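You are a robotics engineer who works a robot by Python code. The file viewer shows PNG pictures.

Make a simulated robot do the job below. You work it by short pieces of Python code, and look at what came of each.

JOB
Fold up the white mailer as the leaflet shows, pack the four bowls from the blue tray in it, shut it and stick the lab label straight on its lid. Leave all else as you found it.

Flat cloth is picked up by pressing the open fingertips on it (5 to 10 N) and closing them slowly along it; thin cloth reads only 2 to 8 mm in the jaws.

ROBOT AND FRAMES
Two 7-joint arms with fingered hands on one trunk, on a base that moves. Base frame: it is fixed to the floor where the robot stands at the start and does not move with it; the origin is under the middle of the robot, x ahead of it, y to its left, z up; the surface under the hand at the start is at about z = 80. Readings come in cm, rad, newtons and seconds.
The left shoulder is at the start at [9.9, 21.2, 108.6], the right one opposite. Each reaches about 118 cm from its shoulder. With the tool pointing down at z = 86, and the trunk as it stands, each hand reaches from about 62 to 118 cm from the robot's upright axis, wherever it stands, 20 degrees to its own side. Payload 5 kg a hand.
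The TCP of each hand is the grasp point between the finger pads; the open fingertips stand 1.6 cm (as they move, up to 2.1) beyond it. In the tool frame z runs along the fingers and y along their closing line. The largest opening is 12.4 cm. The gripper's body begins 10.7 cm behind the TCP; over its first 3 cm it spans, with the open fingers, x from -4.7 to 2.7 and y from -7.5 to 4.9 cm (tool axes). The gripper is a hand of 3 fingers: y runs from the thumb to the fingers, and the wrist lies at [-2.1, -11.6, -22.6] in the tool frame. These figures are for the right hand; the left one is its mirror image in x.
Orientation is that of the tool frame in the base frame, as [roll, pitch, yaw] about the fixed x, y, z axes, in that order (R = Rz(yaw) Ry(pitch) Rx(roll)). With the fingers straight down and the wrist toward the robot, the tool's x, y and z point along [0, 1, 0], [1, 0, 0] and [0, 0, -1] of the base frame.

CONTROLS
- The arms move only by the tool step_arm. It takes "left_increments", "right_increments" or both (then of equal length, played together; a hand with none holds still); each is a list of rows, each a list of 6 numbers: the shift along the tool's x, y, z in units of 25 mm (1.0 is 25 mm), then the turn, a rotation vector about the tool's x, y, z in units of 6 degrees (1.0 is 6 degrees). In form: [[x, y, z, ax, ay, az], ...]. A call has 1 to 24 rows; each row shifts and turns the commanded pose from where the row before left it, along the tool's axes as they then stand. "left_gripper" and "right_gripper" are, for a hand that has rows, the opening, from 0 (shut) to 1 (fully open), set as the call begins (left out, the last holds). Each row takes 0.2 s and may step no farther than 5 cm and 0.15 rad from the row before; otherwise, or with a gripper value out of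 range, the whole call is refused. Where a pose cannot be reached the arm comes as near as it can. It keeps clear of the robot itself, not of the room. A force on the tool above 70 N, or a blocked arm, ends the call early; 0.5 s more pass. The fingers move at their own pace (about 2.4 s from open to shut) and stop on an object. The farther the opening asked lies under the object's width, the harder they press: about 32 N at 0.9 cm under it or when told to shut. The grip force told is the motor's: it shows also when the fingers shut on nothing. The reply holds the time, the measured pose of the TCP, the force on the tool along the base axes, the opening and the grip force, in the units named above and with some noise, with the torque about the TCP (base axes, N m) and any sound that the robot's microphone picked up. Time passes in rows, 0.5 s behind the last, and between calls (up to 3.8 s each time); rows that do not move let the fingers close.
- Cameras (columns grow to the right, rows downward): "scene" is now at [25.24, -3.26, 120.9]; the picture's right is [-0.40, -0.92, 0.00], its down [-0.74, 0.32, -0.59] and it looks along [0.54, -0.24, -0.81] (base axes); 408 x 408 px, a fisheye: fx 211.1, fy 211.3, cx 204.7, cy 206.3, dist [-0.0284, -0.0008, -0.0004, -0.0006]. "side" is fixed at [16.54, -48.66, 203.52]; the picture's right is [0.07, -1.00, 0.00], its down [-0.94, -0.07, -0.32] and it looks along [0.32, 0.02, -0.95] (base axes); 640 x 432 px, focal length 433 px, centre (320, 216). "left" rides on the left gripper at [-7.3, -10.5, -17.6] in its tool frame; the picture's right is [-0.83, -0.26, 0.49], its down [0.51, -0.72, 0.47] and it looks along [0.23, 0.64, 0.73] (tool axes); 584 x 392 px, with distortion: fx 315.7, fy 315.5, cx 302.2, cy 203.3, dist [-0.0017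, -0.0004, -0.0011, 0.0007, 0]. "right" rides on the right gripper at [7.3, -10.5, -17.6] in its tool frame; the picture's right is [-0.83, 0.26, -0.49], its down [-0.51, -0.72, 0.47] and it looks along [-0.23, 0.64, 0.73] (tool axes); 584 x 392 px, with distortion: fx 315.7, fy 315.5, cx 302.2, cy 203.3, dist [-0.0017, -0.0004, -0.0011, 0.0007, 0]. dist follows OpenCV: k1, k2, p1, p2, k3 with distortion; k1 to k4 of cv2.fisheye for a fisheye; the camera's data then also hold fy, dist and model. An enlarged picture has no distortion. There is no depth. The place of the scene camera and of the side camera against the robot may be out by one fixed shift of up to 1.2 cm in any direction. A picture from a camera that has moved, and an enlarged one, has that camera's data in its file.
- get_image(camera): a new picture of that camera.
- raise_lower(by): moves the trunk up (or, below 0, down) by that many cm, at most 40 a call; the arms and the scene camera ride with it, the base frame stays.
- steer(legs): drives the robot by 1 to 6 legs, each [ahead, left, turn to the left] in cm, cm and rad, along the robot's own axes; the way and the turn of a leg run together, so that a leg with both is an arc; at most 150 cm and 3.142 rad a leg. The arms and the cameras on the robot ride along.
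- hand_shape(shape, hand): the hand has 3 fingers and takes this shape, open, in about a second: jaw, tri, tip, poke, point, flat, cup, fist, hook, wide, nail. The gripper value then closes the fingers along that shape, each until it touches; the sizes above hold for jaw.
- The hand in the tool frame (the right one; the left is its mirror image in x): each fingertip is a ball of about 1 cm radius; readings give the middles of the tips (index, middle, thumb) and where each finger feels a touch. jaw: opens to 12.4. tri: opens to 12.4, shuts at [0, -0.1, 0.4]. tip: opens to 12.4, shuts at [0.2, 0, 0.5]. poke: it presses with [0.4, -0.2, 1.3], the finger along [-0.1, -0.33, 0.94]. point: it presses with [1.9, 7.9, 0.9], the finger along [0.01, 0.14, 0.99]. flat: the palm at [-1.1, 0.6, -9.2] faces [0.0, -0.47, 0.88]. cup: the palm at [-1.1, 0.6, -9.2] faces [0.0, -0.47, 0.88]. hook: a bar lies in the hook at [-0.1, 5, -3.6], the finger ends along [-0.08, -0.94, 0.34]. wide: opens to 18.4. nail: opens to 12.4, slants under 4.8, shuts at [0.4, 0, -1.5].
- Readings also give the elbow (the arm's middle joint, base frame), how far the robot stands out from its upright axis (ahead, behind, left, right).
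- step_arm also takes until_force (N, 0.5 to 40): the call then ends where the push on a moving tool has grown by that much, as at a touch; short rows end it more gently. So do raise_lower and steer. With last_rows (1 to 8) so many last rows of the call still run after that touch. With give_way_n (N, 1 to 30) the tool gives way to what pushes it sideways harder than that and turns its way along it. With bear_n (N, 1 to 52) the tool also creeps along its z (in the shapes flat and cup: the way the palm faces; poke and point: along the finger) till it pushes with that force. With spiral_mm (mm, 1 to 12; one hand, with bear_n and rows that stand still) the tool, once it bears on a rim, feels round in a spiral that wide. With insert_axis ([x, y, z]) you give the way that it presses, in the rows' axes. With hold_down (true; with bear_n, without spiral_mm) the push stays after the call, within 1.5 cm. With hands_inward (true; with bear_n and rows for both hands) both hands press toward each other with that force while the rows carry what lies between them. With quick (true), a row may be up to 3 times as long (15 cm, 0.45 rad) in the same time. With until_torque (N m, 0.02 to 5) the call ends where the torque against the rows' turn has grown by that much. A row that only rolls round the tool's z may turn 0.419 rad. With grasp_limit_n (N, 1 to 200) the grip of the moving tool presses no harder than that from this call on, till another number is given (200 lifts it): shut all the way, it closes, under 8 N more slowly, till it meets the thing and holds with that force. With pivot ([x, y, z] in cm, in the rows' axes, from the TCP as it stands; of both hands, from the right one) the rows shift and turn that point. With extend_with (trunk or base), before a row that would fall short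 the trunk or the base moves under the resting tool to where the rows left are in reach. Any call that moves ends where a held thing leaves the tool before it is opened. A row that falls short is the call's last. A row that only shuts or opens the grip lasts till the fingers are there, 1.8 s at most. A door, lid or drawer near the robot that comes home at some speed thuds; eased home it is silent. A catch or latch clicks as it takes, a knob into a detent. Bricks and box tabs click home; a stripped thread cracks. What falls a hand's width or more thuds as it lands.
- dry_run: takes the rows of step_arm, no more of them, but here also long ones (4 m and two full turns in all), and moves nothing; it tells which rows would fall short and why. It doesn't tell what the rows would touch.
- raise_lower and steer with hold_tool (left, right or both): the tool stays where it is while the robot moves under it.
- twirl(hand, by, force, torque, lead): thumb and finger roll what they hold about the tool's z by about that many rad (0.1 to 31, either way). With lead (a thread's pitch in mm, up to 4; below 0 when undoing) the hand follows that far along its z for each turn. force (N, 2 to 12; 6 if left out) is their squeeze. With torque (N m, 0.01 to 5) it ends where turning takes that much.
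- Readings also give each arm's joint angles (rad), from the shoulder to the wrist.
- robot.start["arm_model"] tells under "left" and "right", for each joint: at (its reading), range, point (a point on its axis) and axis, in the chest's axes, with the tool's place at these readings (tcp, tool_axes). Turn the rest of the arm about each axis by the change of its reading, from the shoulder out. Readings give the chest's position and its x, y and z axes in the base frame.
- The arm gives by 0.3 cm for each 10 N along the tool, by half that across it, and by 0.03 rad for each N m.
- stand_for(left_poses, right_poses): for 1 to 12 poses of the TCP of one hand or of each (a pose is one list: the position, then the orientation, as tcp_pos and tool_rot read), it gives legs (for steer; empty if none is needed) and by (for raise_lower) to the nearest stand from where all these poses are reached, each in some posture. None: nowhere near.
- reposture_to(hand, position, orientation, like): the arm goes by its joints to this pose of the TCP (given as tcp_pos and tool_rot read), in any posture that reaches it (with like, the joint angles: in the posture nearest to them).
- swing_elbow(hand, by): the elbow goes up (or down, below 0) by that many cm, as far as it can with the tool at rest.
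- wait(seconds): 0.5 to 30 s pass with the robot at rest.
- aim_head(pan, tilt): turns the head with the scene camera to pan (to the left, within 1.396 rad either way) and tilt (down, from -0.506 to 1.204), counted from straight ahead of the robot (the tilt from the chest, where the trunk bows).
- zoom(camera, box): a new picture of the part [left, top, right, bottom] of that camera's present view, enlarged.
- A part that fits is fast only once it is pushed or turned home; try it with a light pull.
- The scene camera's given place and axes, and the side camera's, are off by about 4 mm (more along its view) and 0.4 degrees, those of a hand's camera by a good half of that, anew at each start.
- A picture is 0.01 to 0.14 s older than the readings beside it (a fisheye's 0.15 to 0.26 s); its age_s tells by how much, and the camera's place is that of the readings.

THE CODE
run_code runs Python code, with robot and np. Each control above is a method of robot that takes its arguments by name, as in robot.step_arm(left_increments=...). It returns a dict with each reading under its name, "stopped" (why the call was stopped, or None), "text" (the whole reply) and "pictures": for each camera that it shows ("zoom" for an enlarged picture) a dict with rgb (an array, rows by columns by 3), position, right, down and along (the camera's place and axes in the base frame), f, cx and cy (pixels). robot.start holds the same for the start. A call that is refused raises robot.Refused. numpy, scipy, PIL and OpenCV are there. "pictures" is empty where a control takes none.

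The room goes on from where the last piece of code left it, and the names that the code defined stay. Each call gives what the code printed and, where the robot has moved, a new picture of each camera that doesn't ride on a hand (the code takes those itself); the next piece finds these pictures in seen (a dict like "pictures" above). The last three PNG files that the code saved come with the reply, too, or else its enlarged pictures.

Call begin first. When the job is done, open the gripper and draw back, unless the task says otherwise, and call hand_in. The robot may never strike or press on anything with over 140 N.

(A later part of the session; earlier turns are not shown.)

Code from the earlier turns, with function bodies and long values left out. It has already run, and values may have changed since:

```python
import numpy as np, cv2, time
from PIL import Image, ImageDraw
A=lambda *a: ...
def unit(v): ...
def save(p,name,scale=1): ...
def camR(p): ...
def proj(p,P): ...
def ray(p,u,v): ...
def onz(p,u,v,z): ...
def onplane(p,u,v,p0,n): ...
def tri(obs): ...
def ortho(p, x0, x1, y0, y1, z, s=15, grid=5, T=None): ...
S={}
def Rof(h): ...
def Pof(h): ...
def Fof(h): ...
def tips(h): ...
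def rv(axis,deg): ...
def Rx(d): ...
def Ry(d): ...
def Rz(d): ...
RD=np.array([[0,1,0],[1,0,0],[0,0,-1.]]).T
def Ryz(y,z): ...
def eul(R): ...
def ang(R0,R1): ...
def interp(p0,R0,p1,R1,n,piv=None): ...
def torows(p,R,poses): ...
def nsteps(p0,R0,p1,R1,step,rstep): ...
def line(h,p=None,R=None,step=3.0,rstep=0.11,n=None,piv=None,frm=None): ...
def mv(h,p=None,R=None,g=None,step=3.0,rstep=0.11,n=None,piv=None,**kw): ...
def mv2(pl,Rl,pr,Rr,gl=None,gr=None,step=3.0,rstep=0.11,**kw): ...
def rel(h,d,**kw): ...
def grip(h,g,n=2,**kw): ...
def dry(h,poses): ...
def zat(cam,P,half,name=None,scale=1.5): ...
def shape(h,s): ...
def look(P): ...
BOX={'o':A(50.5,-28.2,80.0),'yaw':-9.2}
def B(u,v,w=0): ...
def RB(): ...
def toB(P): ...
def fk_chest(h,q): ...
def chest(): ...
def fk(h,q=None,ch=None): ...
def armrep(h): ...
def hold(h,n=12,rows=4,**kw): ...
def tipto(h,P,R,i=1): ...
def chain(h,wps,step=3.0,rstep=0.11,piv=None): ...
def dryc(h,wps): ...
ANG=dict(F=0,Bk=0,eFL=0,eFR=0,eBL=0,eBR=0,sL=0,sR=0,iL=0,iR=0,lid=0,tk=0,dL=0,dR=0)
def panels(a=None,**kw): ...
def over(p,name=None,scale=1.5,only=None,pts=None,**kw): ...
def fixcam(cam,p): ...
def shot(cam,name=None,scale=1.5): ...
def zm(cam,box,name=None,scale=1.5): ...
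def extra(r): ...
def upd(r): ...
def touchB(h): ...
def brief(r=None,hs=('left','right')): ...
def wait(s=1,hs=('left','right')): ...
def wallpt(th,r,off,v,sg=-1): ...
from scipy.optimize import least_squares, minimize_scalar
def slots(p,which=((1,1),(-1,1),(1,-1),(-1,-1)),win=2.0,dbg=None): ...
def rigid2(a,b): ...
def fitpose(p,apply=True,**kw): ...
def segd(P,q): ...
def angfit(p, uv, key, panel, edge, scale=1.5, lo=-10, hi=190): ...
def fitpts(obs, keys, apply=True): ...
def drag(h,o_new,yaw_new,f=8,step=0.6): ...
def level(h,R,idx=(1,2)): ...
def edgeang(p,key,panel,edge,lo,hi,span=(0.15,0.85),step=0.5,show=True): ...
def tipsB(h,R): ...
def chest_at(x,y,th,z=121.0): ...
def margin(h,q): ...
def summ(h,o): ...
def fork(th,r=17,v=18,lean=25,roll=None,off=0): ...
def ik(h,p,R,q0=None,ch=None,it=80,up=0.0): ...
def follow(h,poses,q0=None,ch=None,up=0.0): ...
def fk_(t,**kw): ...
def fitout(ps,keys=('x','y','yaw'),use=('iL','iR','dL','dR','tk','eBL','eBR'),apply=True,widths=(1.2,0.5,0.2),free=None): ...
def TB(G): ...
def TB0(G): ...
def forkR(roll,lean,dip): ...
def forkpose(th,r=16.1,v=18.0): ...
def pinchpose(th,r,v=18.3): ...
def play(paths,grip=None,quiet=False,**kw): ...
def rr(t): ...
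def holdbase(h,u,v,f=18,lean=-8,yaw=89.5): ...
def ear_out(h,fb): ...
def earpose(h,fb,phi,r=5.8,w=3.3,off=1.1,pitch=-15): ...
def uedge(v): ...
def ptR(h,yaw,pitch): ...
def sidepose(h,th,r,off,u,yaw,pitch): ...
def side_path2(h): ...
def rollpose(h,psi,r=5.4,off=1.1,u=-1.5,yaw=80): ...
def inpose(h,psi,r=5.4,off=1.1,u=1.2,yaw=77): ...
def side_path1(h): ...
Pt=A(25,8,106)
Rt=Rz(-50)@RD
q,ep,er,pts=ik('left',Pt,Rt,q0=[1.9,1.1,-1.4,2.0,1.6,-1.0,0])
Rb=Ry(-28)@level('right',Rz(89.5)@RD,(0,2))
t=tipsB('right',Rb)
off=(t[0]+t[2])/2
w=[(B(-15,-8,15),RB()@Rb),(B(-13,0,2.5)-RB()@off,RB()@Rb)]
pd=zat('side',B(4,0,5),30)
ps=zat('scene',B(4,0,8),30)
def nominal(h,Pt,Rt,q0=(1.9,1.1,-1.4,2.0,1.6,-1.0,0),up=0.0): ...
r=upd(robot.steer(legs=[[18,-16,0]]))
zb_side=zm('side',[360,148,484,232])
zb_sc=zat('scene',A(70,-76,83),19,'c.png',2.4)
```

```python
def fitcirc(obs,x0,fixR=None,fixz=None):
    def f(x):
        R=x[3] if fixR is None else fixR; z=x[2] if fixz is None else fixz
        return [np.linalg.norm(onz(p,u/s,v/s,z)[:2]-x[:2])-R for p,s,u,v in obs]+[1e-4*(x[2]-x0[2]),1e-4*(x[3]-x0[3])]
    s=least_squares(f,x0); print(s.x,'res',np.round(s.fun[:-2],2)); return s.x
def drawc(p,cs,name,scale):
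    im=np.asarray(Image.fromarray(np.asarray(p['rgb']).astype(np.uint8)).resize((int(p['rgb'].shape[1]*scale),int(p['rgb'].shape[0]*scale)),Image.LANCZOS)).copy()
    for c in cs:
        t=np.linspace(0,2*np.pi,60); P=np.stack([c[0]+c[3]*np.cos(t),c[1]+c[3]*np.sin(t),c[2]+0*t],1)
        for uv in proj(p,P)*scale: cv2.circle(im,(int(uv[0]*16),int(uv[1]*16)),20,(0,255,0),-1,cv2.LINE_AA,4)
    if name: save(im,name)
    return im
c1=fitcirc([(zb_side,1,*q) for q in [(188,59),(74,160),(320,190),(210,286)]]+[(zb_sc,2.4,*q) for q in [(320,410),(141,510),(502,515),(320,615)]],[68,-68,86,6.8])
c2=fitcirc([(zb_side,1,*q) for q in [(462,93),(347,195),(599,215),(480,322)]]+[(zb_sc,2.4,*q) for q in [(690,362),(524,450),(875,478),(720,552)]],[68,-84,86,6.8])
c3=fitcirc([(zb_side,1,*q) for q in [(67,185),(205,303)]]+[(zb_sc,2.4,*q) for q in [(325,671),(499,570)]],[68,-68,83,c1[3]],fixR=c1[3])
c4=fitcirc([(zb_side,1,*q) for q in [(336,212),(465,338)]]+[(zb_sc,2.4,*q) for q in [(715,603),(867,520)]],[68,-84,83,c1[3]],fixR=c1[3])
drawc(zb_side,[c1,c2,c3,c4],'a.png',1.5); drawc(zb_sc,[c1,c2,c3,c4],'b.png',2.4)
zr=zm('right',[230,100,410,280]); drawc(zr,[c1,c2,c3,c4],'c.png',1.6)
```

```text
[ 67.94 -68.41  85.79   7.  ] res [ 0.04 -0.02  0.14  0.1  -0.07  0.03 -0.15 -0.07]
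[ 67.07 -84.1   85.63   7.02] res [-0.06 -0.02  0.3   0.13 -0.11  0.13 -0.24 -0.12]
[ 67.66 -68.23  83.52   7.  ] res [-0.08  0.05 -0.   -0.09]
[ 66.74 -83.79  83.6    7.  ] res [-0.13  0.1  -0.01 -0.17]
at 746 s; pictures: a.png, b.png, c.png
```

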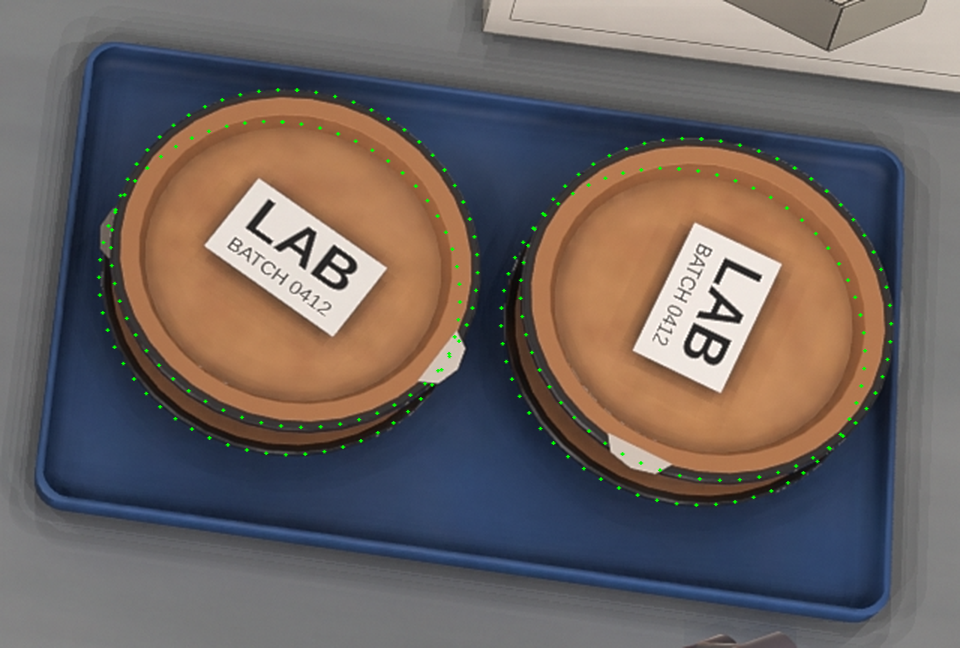

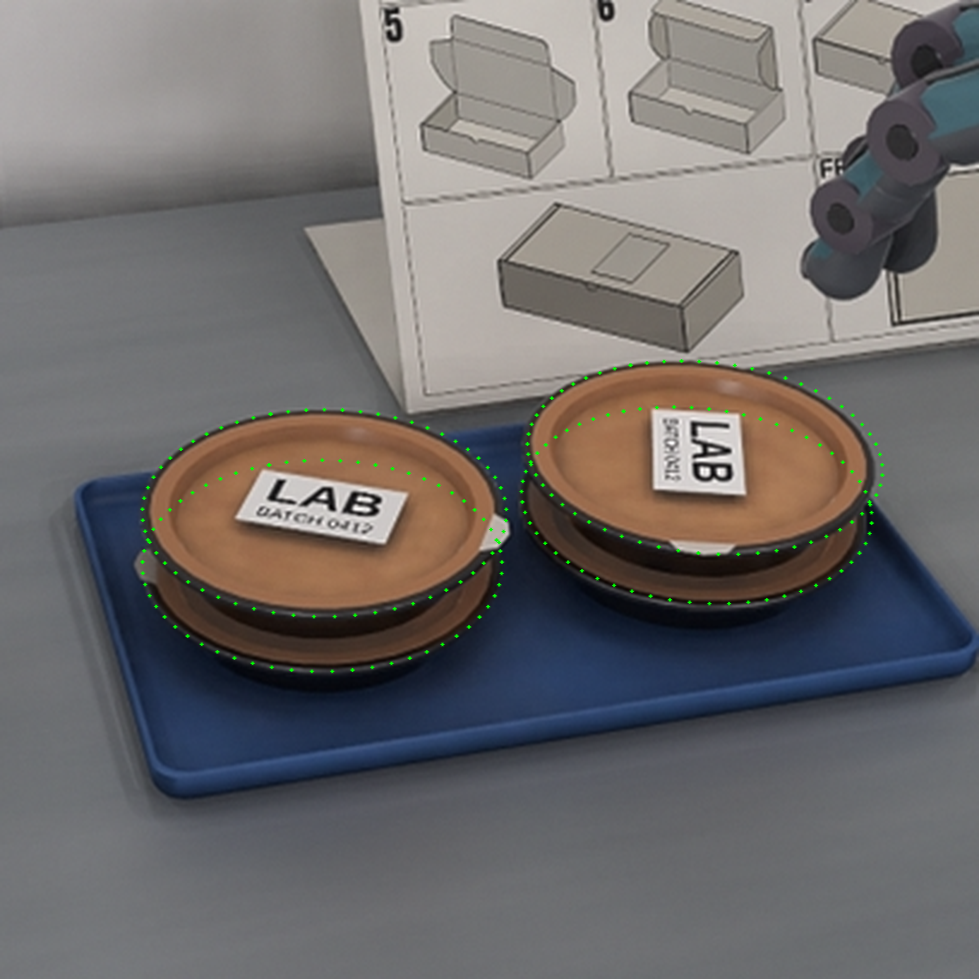

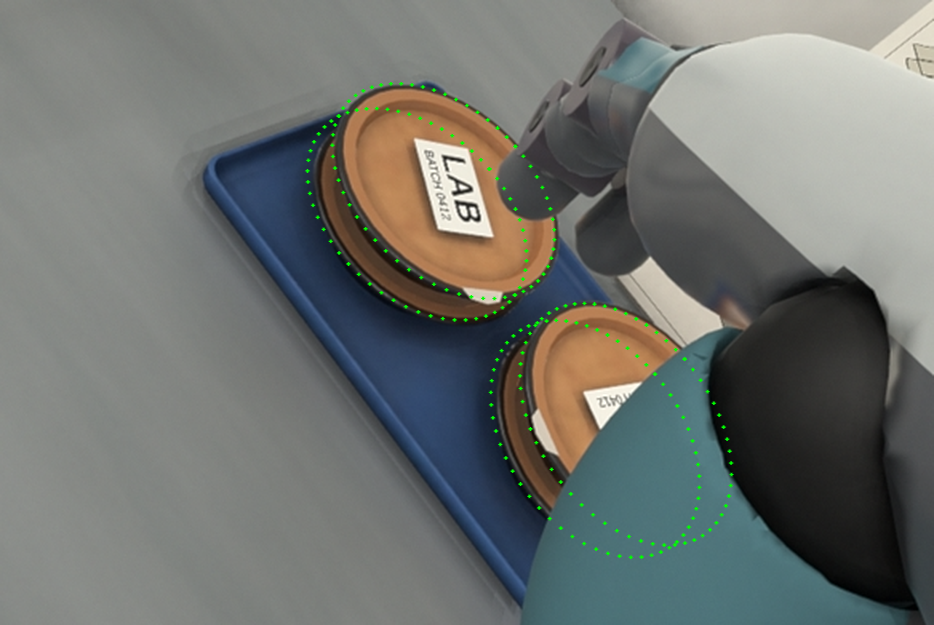

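```python
mv('right',A(27,-58,108),Rz(75)@RD,quiet=True); armrep('right')
look(A(27,-58,108)); ims=[]
for g in [0.92,0.84,0.76,0.68]:
    grip('right',g,n=4); print(S['right_fingertips'])
    p=zat('scene',Pof('right')+[0,0,4],12.5); im=np.ascontiguousarray(p['rgb']); cv2.putText(im,str(S['right_opening']),(5,20),0,0.7,(255,0,0),2); ims.append(im)
save(np.vstack([np.hstack(ims[:2]),np.hstack(ims[2:])]),'a.png',1.5)
```

```text
right q [ 1.91  1.09 -1.08  2.25  1.84 -1.25 -0.22] elbow [   3.38 -105.21  117.02] wrist [ 25.88 -69.58 130.68] fk err [-0.13 -0.09  0.04]
  L pB [-24.66  18.3   25.76] FBm [ 0.18  0.18 -0.09] op 12.09 g 0.0 jaw  
  R pB [-21.26 -31.01  27.88] FBm [-0.08 -0.13  0.09] op 16.89 g 0.1 wide  
[[0.92, 9.46, -1.25], [-1.56, 9.44, -1.12], [0.05, -9.61, -1.17]]
  L pB [-24.66  18.3   25.76] FBm [ 0.07 -0.04 -0.12] op 12.09 g 0.0 jaw  
  R pB [-21.26 -31.02  27.88] FBm [ 0.03  0.01 -0.05] op 15.41 g 0.1 wide  
[[0.85, 8.64, -0.54], [-1.5, 8.72, -0.52], [-0.03, -8.73, -0.67]]
  L pB [-24.66  18.3   25.76] FBm [ 0.05  0.04 -0.01] op 12.09 g 0.0 jaw  
  R pB [-21.26 -31.02  27.88] FBm [0.01 0.17 0.01] op 14.09 g 0.1 wide  
[[0.93, 7.89, -0.08], [-1.56, 7.97, 0.09], [0.02, -8.01, -0.19]]
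  L pB [-24.66  18.3   25.76] FBm [-0.11 -0.06  0.23] op 12.09 g 0.1 jaw  
  R pB [-21.26 -31.02  27.88] FBm [ 0.14  0.15 -0.15] op 12.24 g 0.0 wide  
[[0.77, 6.84, 0.55], [-1.64, 7.23, 0.42], [0.0, -7.27, 0.16]]
at 756 s; pictures: scene, side, a.png
```

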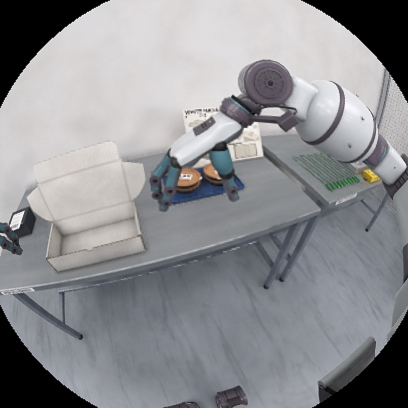

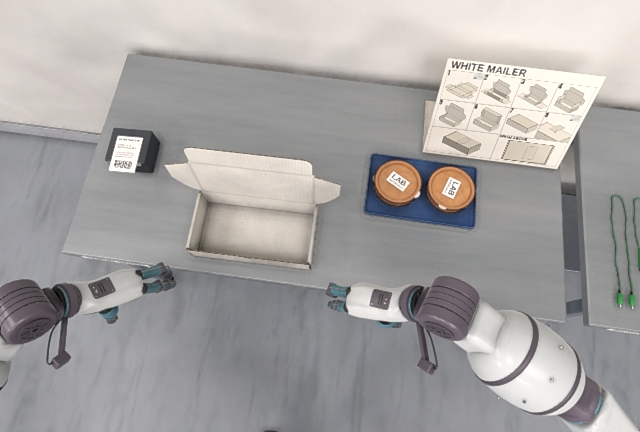

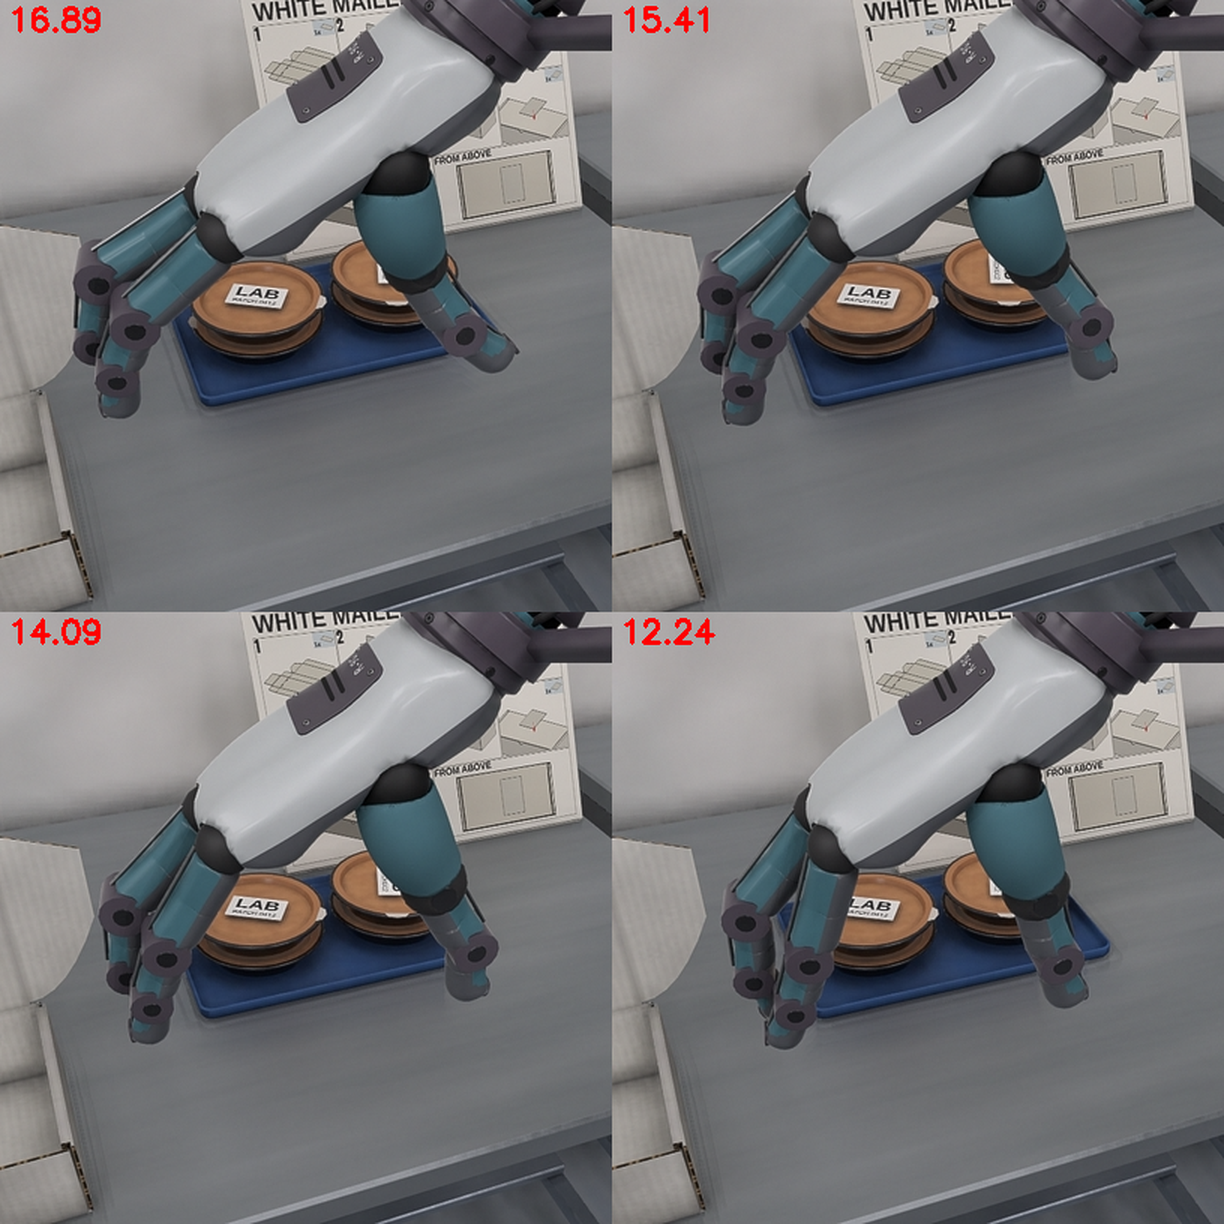

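```python
mv('left',A(22,2,104),Rz(-45)@RD,quiet=True); armrep('left')
mv('right',A(40,-66,100),Rz(28)@RD,g=0.9,quiet=True)
r=upd(robot.steer(legs=[[7,0,0]])); extra(r); print(S['robot x, y, heading'])
look(A(62,-55,83))
C=[A(68.1,-68.45,85.7),A(67.3,-84.2,85.7),A(67.8,-68.3,83.35),A(66.9,-83.9,83.35)]
Rg=Rz(26)@RD
def gpos(c,R,dz=-0.8): return A(c[0],c[1],c[2]+dz)+R[:,0]*0.15
w=[(gpos(C[0],Rg,7),Rg)]
print(dryc('right',w+[(gpos(C[0],Rg),Rg)])); play({'right':chain('right',w)},quiet=True); armrep('right')
mv('right',gpos(C[0],Rg,2.0),Rg,step=1,until_force=4)
pr=shot('right'); drawc(pr,[np.r_[C[0],6.95],np.r_[C[2],6.95]],'a.png',1.6); zat('scene',C[0]+[0,0,3],14,'b.png',2)
```

```text
left q [ 1.9   1.94 -1.26  2.27  1.97 -1.02 -0.45] elbow [-26.79  26.13 123.79] wrist [ 15.06  11.81 126.53] fk err [-0.1   0.02  0.04]
[-18.46, -41.55, -0.06]
every row is in reach
right fingertips at the last pose, as now bent (base frame): [[75.8, -63.6, 85.8], [76.8, -65.7, 85.7], [59.3, -72.4, 85.9]]
right q [ 1.81  0.81 -1.24  1.52  1.27 -1.04  0.18] elbow [ 20.24 -97.52 111.14] wrist [ 58.35 -75.31 115.21] fk err [-0.07  0.06  0.04]
  L pB [-22.31  28.53  23.92] FB [-0.8  -0.04 -0.2 ] op 12.09 g 0.1 jaw  
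  R pB [ 20.25 -39.37   7.7 ] FB [0.19 0.11 0.7 ] op 16.62 g 0.0 wide
at 768 s; pictures: scene, side, a.png, b.png
```

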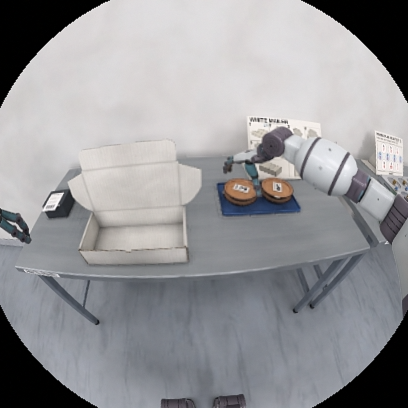

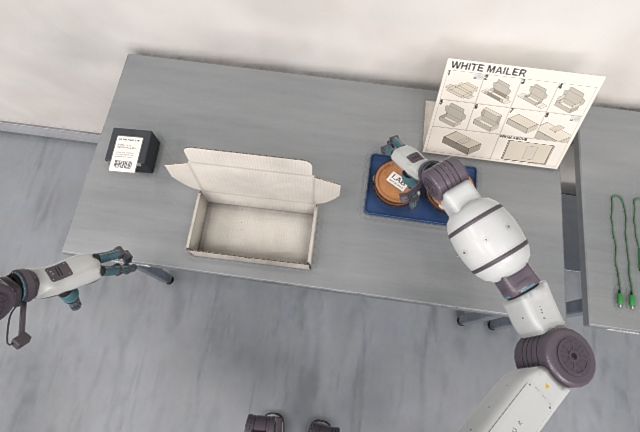

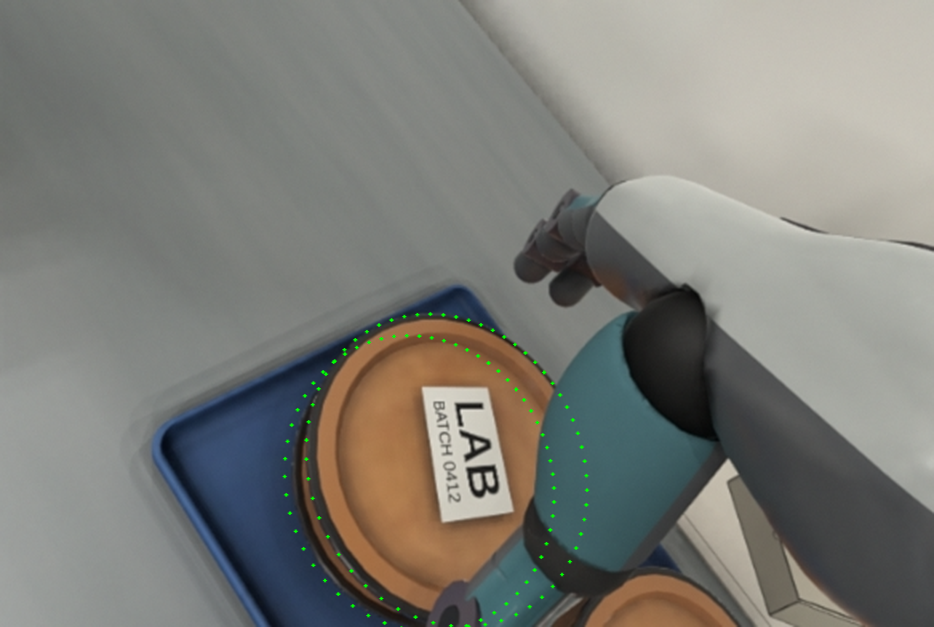

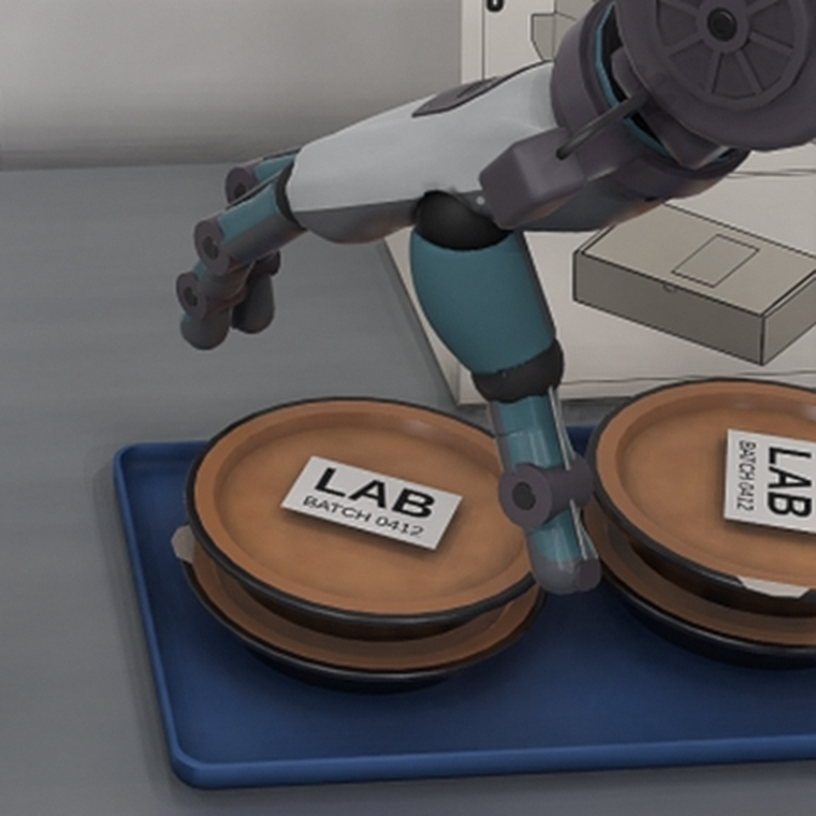

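```python
def tinfo(h):
    t=S.get(h+'_touch'); print('  touch(tool)',t,'tips',S[h+'_fingertips'])
mv('right',gpos(C[0],Rg),Rg,g=0.87,step=0.5,until_force=4)
grip('right',0.6,n=8,grasp_limit_n=14); tinfo('right'); print(Pof('right'))
mv('right',Pof('right')+[0,0,3],step=0.4); wait(1,('right',)); tinfo('right')
shot('right','a.png'); zat('scene',C[0]+[0,0,3],14,'b.png',2)
```

```text
L pB [-22.32  28.52  23.92] FB [-0.3  -0.01  0.  ] op 12.09 g 0.1 jaw  
  R pB [ 20.29 -39.39   4.5 ] FB [-0.33  0.58 -0.6 ] op 16.06 g 0.0 wide  
  L pB [-22.4   28.51  23.81] FBm [-0.01 -0.24 -0.12] op 12.09 g 0.0 jaw  
  R pB [ 20.19 -39.37   4.88] FBm [-1.16  0.04  4.18] op 13.06 g 14.4 wide  [ 25.51 -35.47   5.35] [ 26.63 -37.54   5.02] [ 13.83 -42.94   5.19]
  touch(tool) [[0.84, 6.54, -0.44], [-1.52, 6.52, -0.12], [-0.04, -7.3, -0.34]] tips [[0.96, 7.63, 0.22], [-1.62, 7.1, 0.31], [0.0, -8.07, -0.31]]
[ 68.02 -68.25  85.08]
  > stopped in row 8 (right hand): the held thing left the tool; the commanded pose is now the measured one
  L pB [-22.26  28.48  23.8 ] FB [0.88 0.44 0.  ] op 12.09 g 0.1 jaw  
  R pB [ 20.26 -39.45   7.74] FB [0.39 0.12 0.1 ] op 11.38 g 0.2 wide  
  R pB [ 20.26 -39.44   7.74] FBm [-0.01  0.02 -0.07] op 11.39 g 0.1 wide  
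  touch(tool) None tips [[0.85, 6.4, 0.52], [-1.48, 6.51, 0.52], [-0.02, -6.62, 0.39]]
at 775 s; pictures: scene, side, a.png, b.png
```

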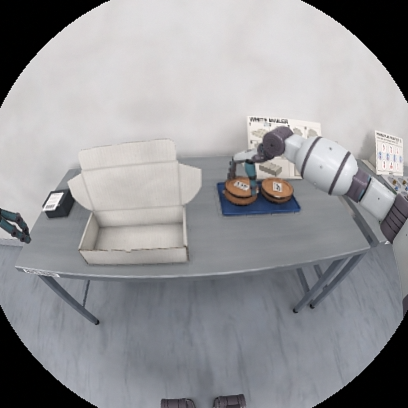

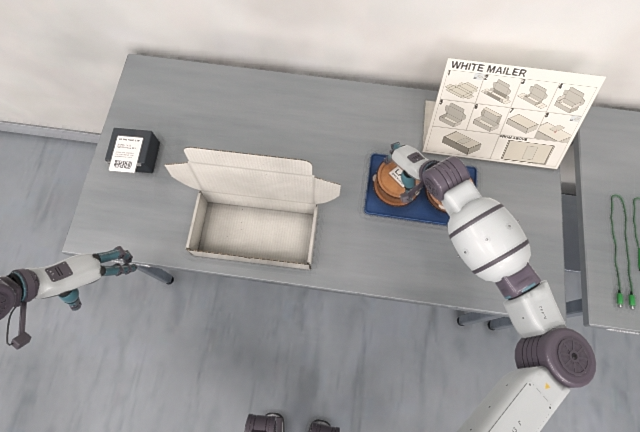

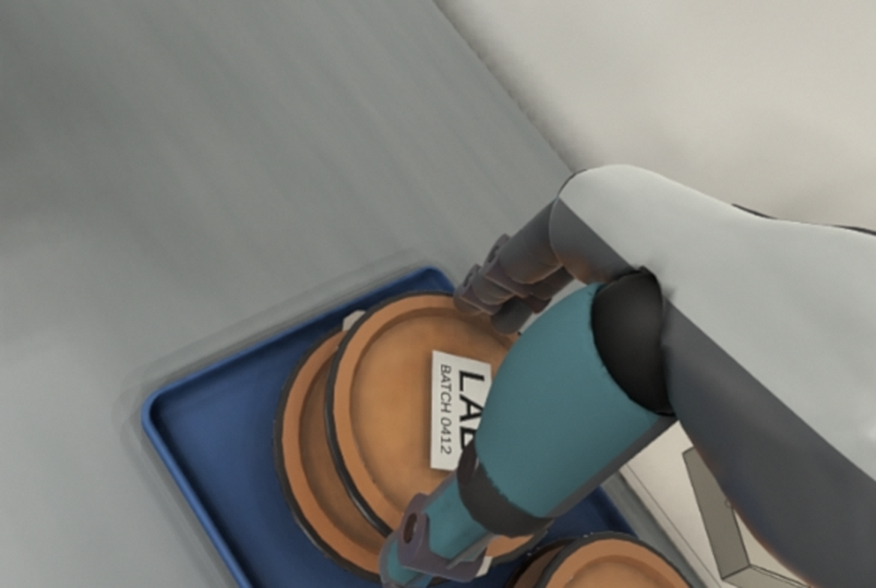

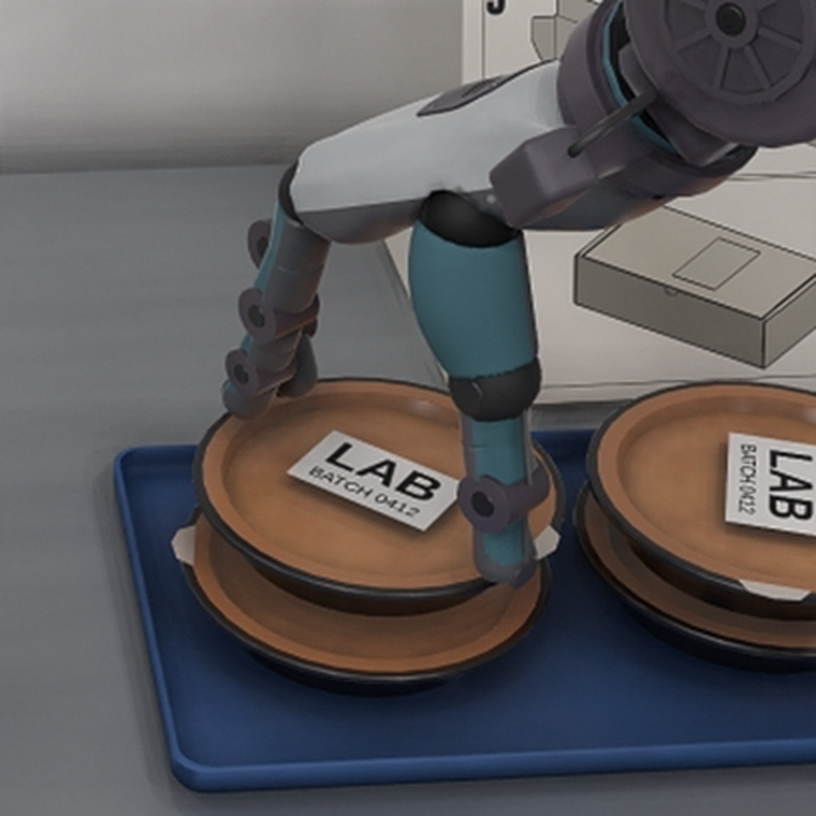

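```python
mv('right',Pof('right')+[0,0,4],step=1.5,quiet=True)
mv('right',A(52,-88,98),Rg,g=0.9,quiet=True)
zb_side=zm('side',[360,148,484,232]); zb_sc=zat('scene',A(68,-73,83),15); zb_r=shot('right')
cs=[np.r_[c,6.95] for c in C]
drawc(zb_side,cs,'a.png',1.5); drawc(zb_sc,cs,'b.png',2.4); drawc(zb_r,cs,'c.png',1.6)
```

```text
at 779 s; pictures: scene, side, a.png, b.png, c.png
```

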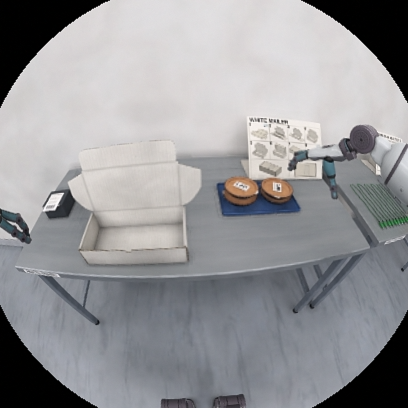

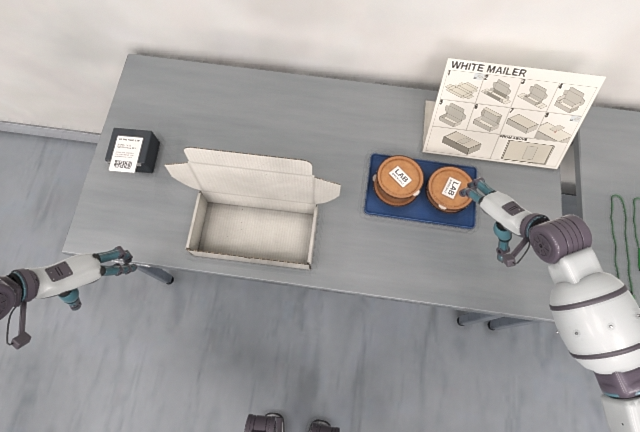

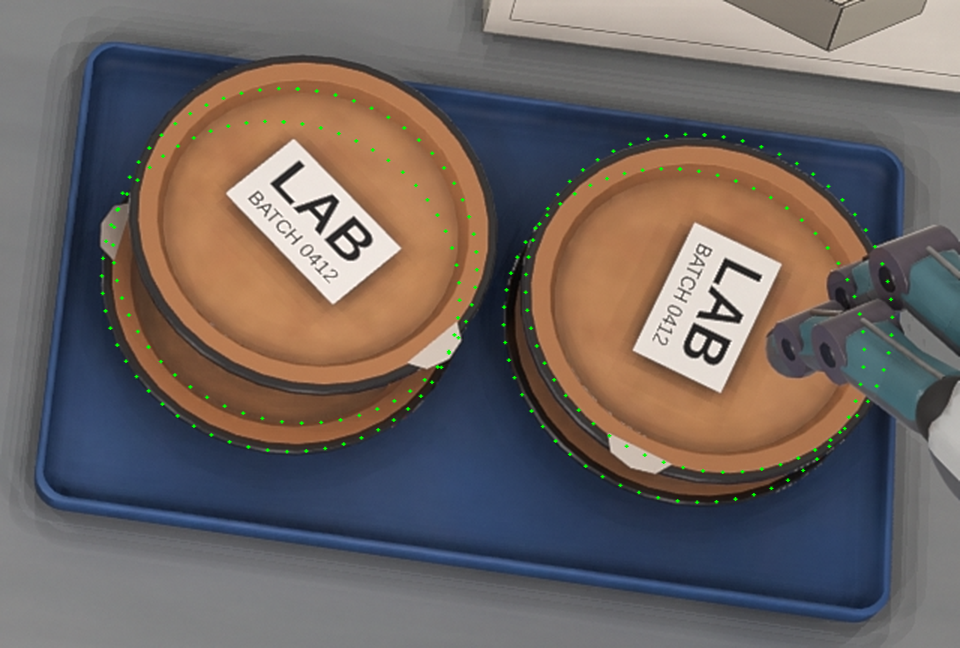

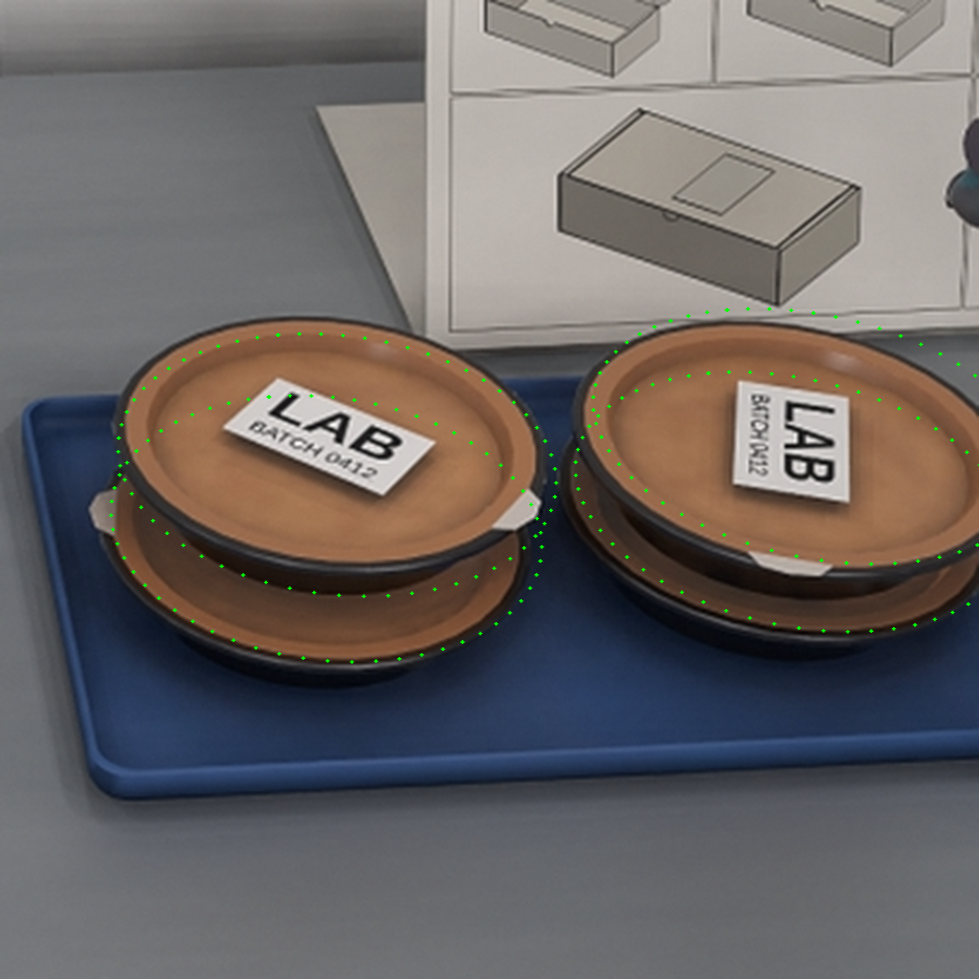

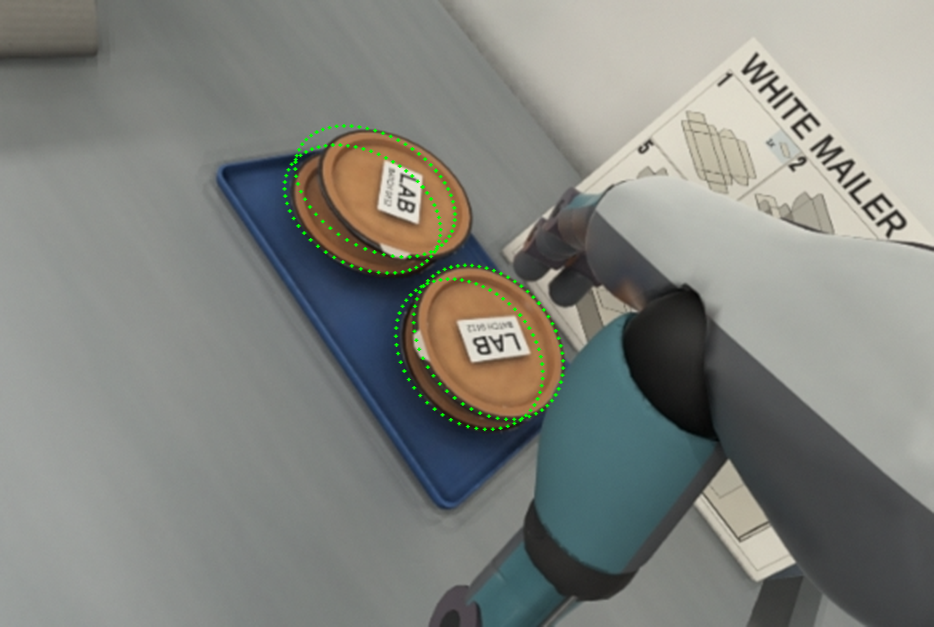

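```python
cc=fitcirc([(zb_side,1.5,*q) for q in [(305,55),(130,200),(496,245),(330,394)]]+[(zb_r,1.6,*q) for q in [(360,128),(472,215),(415,259),(319,165)]],[69.5,-69,85.6,6.95],fixR=6.9)
cc2=fitcirc([(zb_side,1.5,*q) for q in [(693,139),(521,292),(720,483)]]+[(zb_r,1.6,*q) for q in [(470,268),(562,365),(515,417),(414,315)]],[67.3,-84,85.6,6.95],fixR=6.9)
mv('right',A(36,-60,112),Rz(70)@RD,quiet=True); armrep('right')
look(A(36,-60,114))
def toolview(cam,h,x=0,y0=-12,y1=12,z0=-12,z1=3,s=28):
    p=zat(cam,Pof(h)+Rof(h)@A(0,(y0+y1)/2,(z0+z1)/2),(y1-y0)*0.6); P0,R=Pof(h),Rof(h)
    return ortho(p,-z1,-z0,y0,y1,x,s,grid=2,T=lambda G:P0+np.stack([G[...,2],G[...,1],-G[...,0]],-1)@R.T)
ims=[]
for g in [0.8,0.75,0.71]:
    grip('right',g,n=4); print(S['right_fingertips']); ims.append(toolview('scene','right',0.4))
print((Pof('right')-shot('scene')['position'])@Rof('right'))
save(np.vstack(ims),'a.png')
```

```text
[ 69.47 -69.28  85.87   6.95] res [ 0.08  0.3  -0.05  0.27  0.13  0.22  0.24 -0.15]
[ 67.11 -84.2   85.64   6.95] res [ 0.05  0.19  0.29 -0.14  0.14 -0.2  -0.17]
right q [ 1.94  1.08 -1.03  2.19  1.84 -1.3  -0.16] elbow [  10.66 -105.43  118.15] wrist [ 33.94 -71.54 134.64] fk err [-0.05  0.01  0.12]
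  L pB [-22.3   28.45  23.72] FBm [ 0.13 -0.1   0.09] op 12.09 g 0.0 jaw  
  R pB [-12.02 -32.73  31.75] FBm [-0.01 -0.04 -0.17] op 14.76 g 0.1 wide  
[[0.88, 8.24, -0.33], [-1.46, 8.31, -0.19], [0.08, -8.42, -0.54]]
  L pB [-22.3   28.45  23.72] FBm [-0.05 -0.1  -0.12] op 12.09 g 0.1 jaw  
  R pB [-12.02 -32.73  31.75] FBm [0.03 0.02 0.24] op 13.76 g 0.1 wide  
[[0.91, 7.8, 0.04], [-1.48, 7.93, 0.12], [0.03, -7.82, -0.25]]
  L pB [-22.3   28.45  23.72] FBm [-0.06  0.25  0.16] op 12.09 g 0.1 jaw  
  R pB [-12.02 -32.73  31.75] FBm [-0.23 -0.01 -0.09] op 13.24 g 0.1 wide  
[[0.87, 7.59, 0.24], [-1.46, 7.47, 0.2], [0.0, -7.51, 0.02]]
[-33.27  -0.89  24.94]
at 788 s; pictures: scene, side, a.png
```

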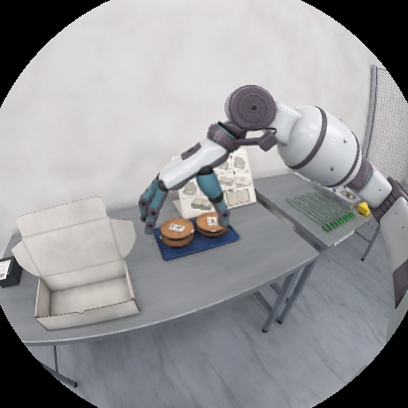

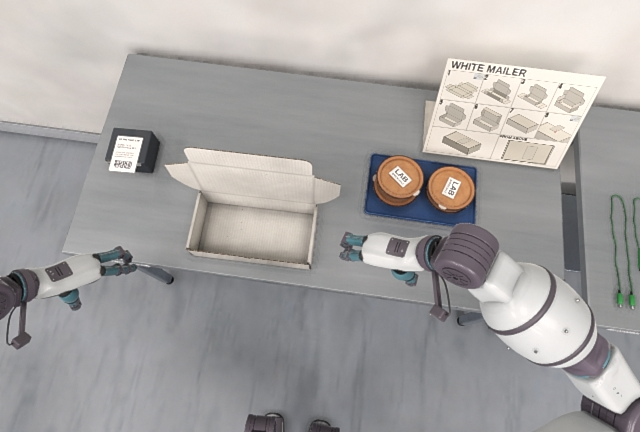

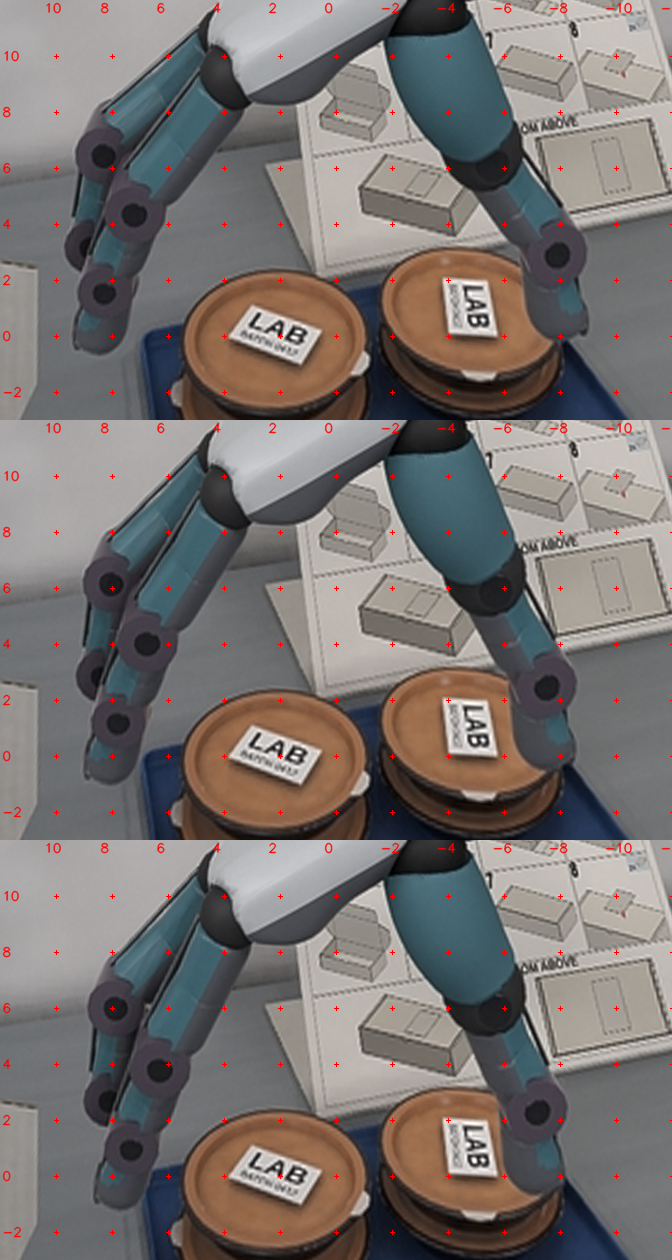

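```python
C[0]=A(69.5,-69.2,85.55); C[1]=A(67.2,-84.2,85.55); C[2][2]=83.1; C[3][2]=83.1
look(A(62,-60,83))
Rg=Rz(24)@RD@Rx(1.0)
print(np.array(S['right_fingertips'])@Rg.T)
play({'right':chain('right',[(A(55,-70,100),Rg),(gpos(C[0],Rg,6),Rg)])},grip={'right':0.87},quiet=True); armrep('right')
mv('right',gpos(C[0],Rg,1),Rg,step=1,quiet=True)
mv('right',gpos(C[0],Rg,-1.25),Rg,step=0.4,until_force=4)
grip('right',0.68,n=10,grasp_limit_n=8); tinfo('right'); print(Pof('right'))
for k in range(4):
    r=upd(robot.step_arm(right_increments=[[0,0,-0.1,0,0,0]]+[[0]*6]*4)); extra(r); brief(hs=('right',)); tinfo('right')
shot('right','a.png'); zat('scene',C[0]+[0,0,3],14,'b.png',2)
```

```text
[[ 6.58  3.88 -0.37]
 [ 7.41  1.7  -0.33]
 [-6.86 -3.05  0.11]]
right q [ 1.82  0.78 -1.26  1.47  1.25 -1.04  0.18] elbow [ 21.39 -96.68 110.97] wrist [ 60.08 -75.32 114.  ] fk err [ 0.03 -0.11 -0.09]
  L pB [-22.32  28.5   23.89] FB [ 0.07  0.7  -0.3 ] op 12.09 g 0.2 jaw  
  R pB [ 21.59 -40.16   4.09] FB [ 0.34 -0.78 -0.4 ] op 16.06 g 0.0 wide  
  L pB [-22.35  28.5   23.9 ] FBm [ 0.14 -0.06  0.09] op 12.09 g 0.1 jaw  
  R pB [ 21.51 -40.1    4.26] FBm [ 0.05 -0.14  1.77] op 13.75 g 7.7 wide  [ 27.2  -36.27   5.51] - [ 15.06 -43.25   5.28]
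  touch(tool) [[0.86, 6.79, -1.31], None, [0.09, -7.19, -0.95]] tips [[0.87, 7.72, 0.11], [-1.5, 7.18, 0.45], [-0.02, -8.02, -0.3]]
[ 69.3  -69.04  84.46]
  R pB [ 21.47 -40.08   4.24] FBm [-0.05 -0.07 -0.4 ] op 13.82 g 7.7 wide  [ 27.1  -36.23   5.33] - [ 14.96 -43.12   5.37]
  touch(tool) [[0.91, 6.74, -1.18], None, [0.21, -7.2, -1.02]] tips [[0.94, 7.68, 0.1], [-1.5, 7.18, 0.45], [0.12, -8.06, -0.33]]
  R pB [ 21.6  -40.02   4.5 ] FBm [-0.31  0.19 -1.76] op 13.64 g 7.8 wide  [ 27.26 -36.19   5.31] [ 28.19 -38.19   5.15] [ 15.12 -43.09   5.57]
  touch(tool) [[0.88, 6.77, -0.9], [-1.32, 6.7, -0.75], [0.18, -7.18, -0.96]] tips [[0.93, 7.84, 0.17], [-1.56, 7.24, 0.37], [0.12, -8.06, -0.33]]
  R pB [ 21.66 -40.19   4.68] FBm [ 0.05  0.31 -2.16] op 13.63 g 8.1 wide  [ 27.37 -36.49   5.42] [ 28.18 -38.31   5.12] [ 15.15 -43.37   5.69]
  touch(tool) [[0.74, 6.75, -0.84], [-1.25, 6.66, -0.55], [0.09, -7.26, -0.9]] tips [[0.93, 7.84, 0.17], [-1.62, 7.19, 0.35], [-0.1, -7.93, -0.25]]
  R pB [ 21.52 -40.31   5.12] FBm [ 0.06 -0.25 -2.18] op 13.57 g 8.8 wide  [ 27.34 -36.56   5.75] [ 28.06 -38.4    5.56] [ 15.08 -43.51   6.1 ]
  touch(tool) [[0.74, 6.87, -0.73], [-1.23, 6.69, -0.55], [0.04, -7.21, -0.87]] tips [[0.91, 7.69, 0.08], [-1.62, 7.19, 0.35], [-0.1, -7.93, -0.25]]
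at 804 s; pictures: scene, side, a.png, b.png
```

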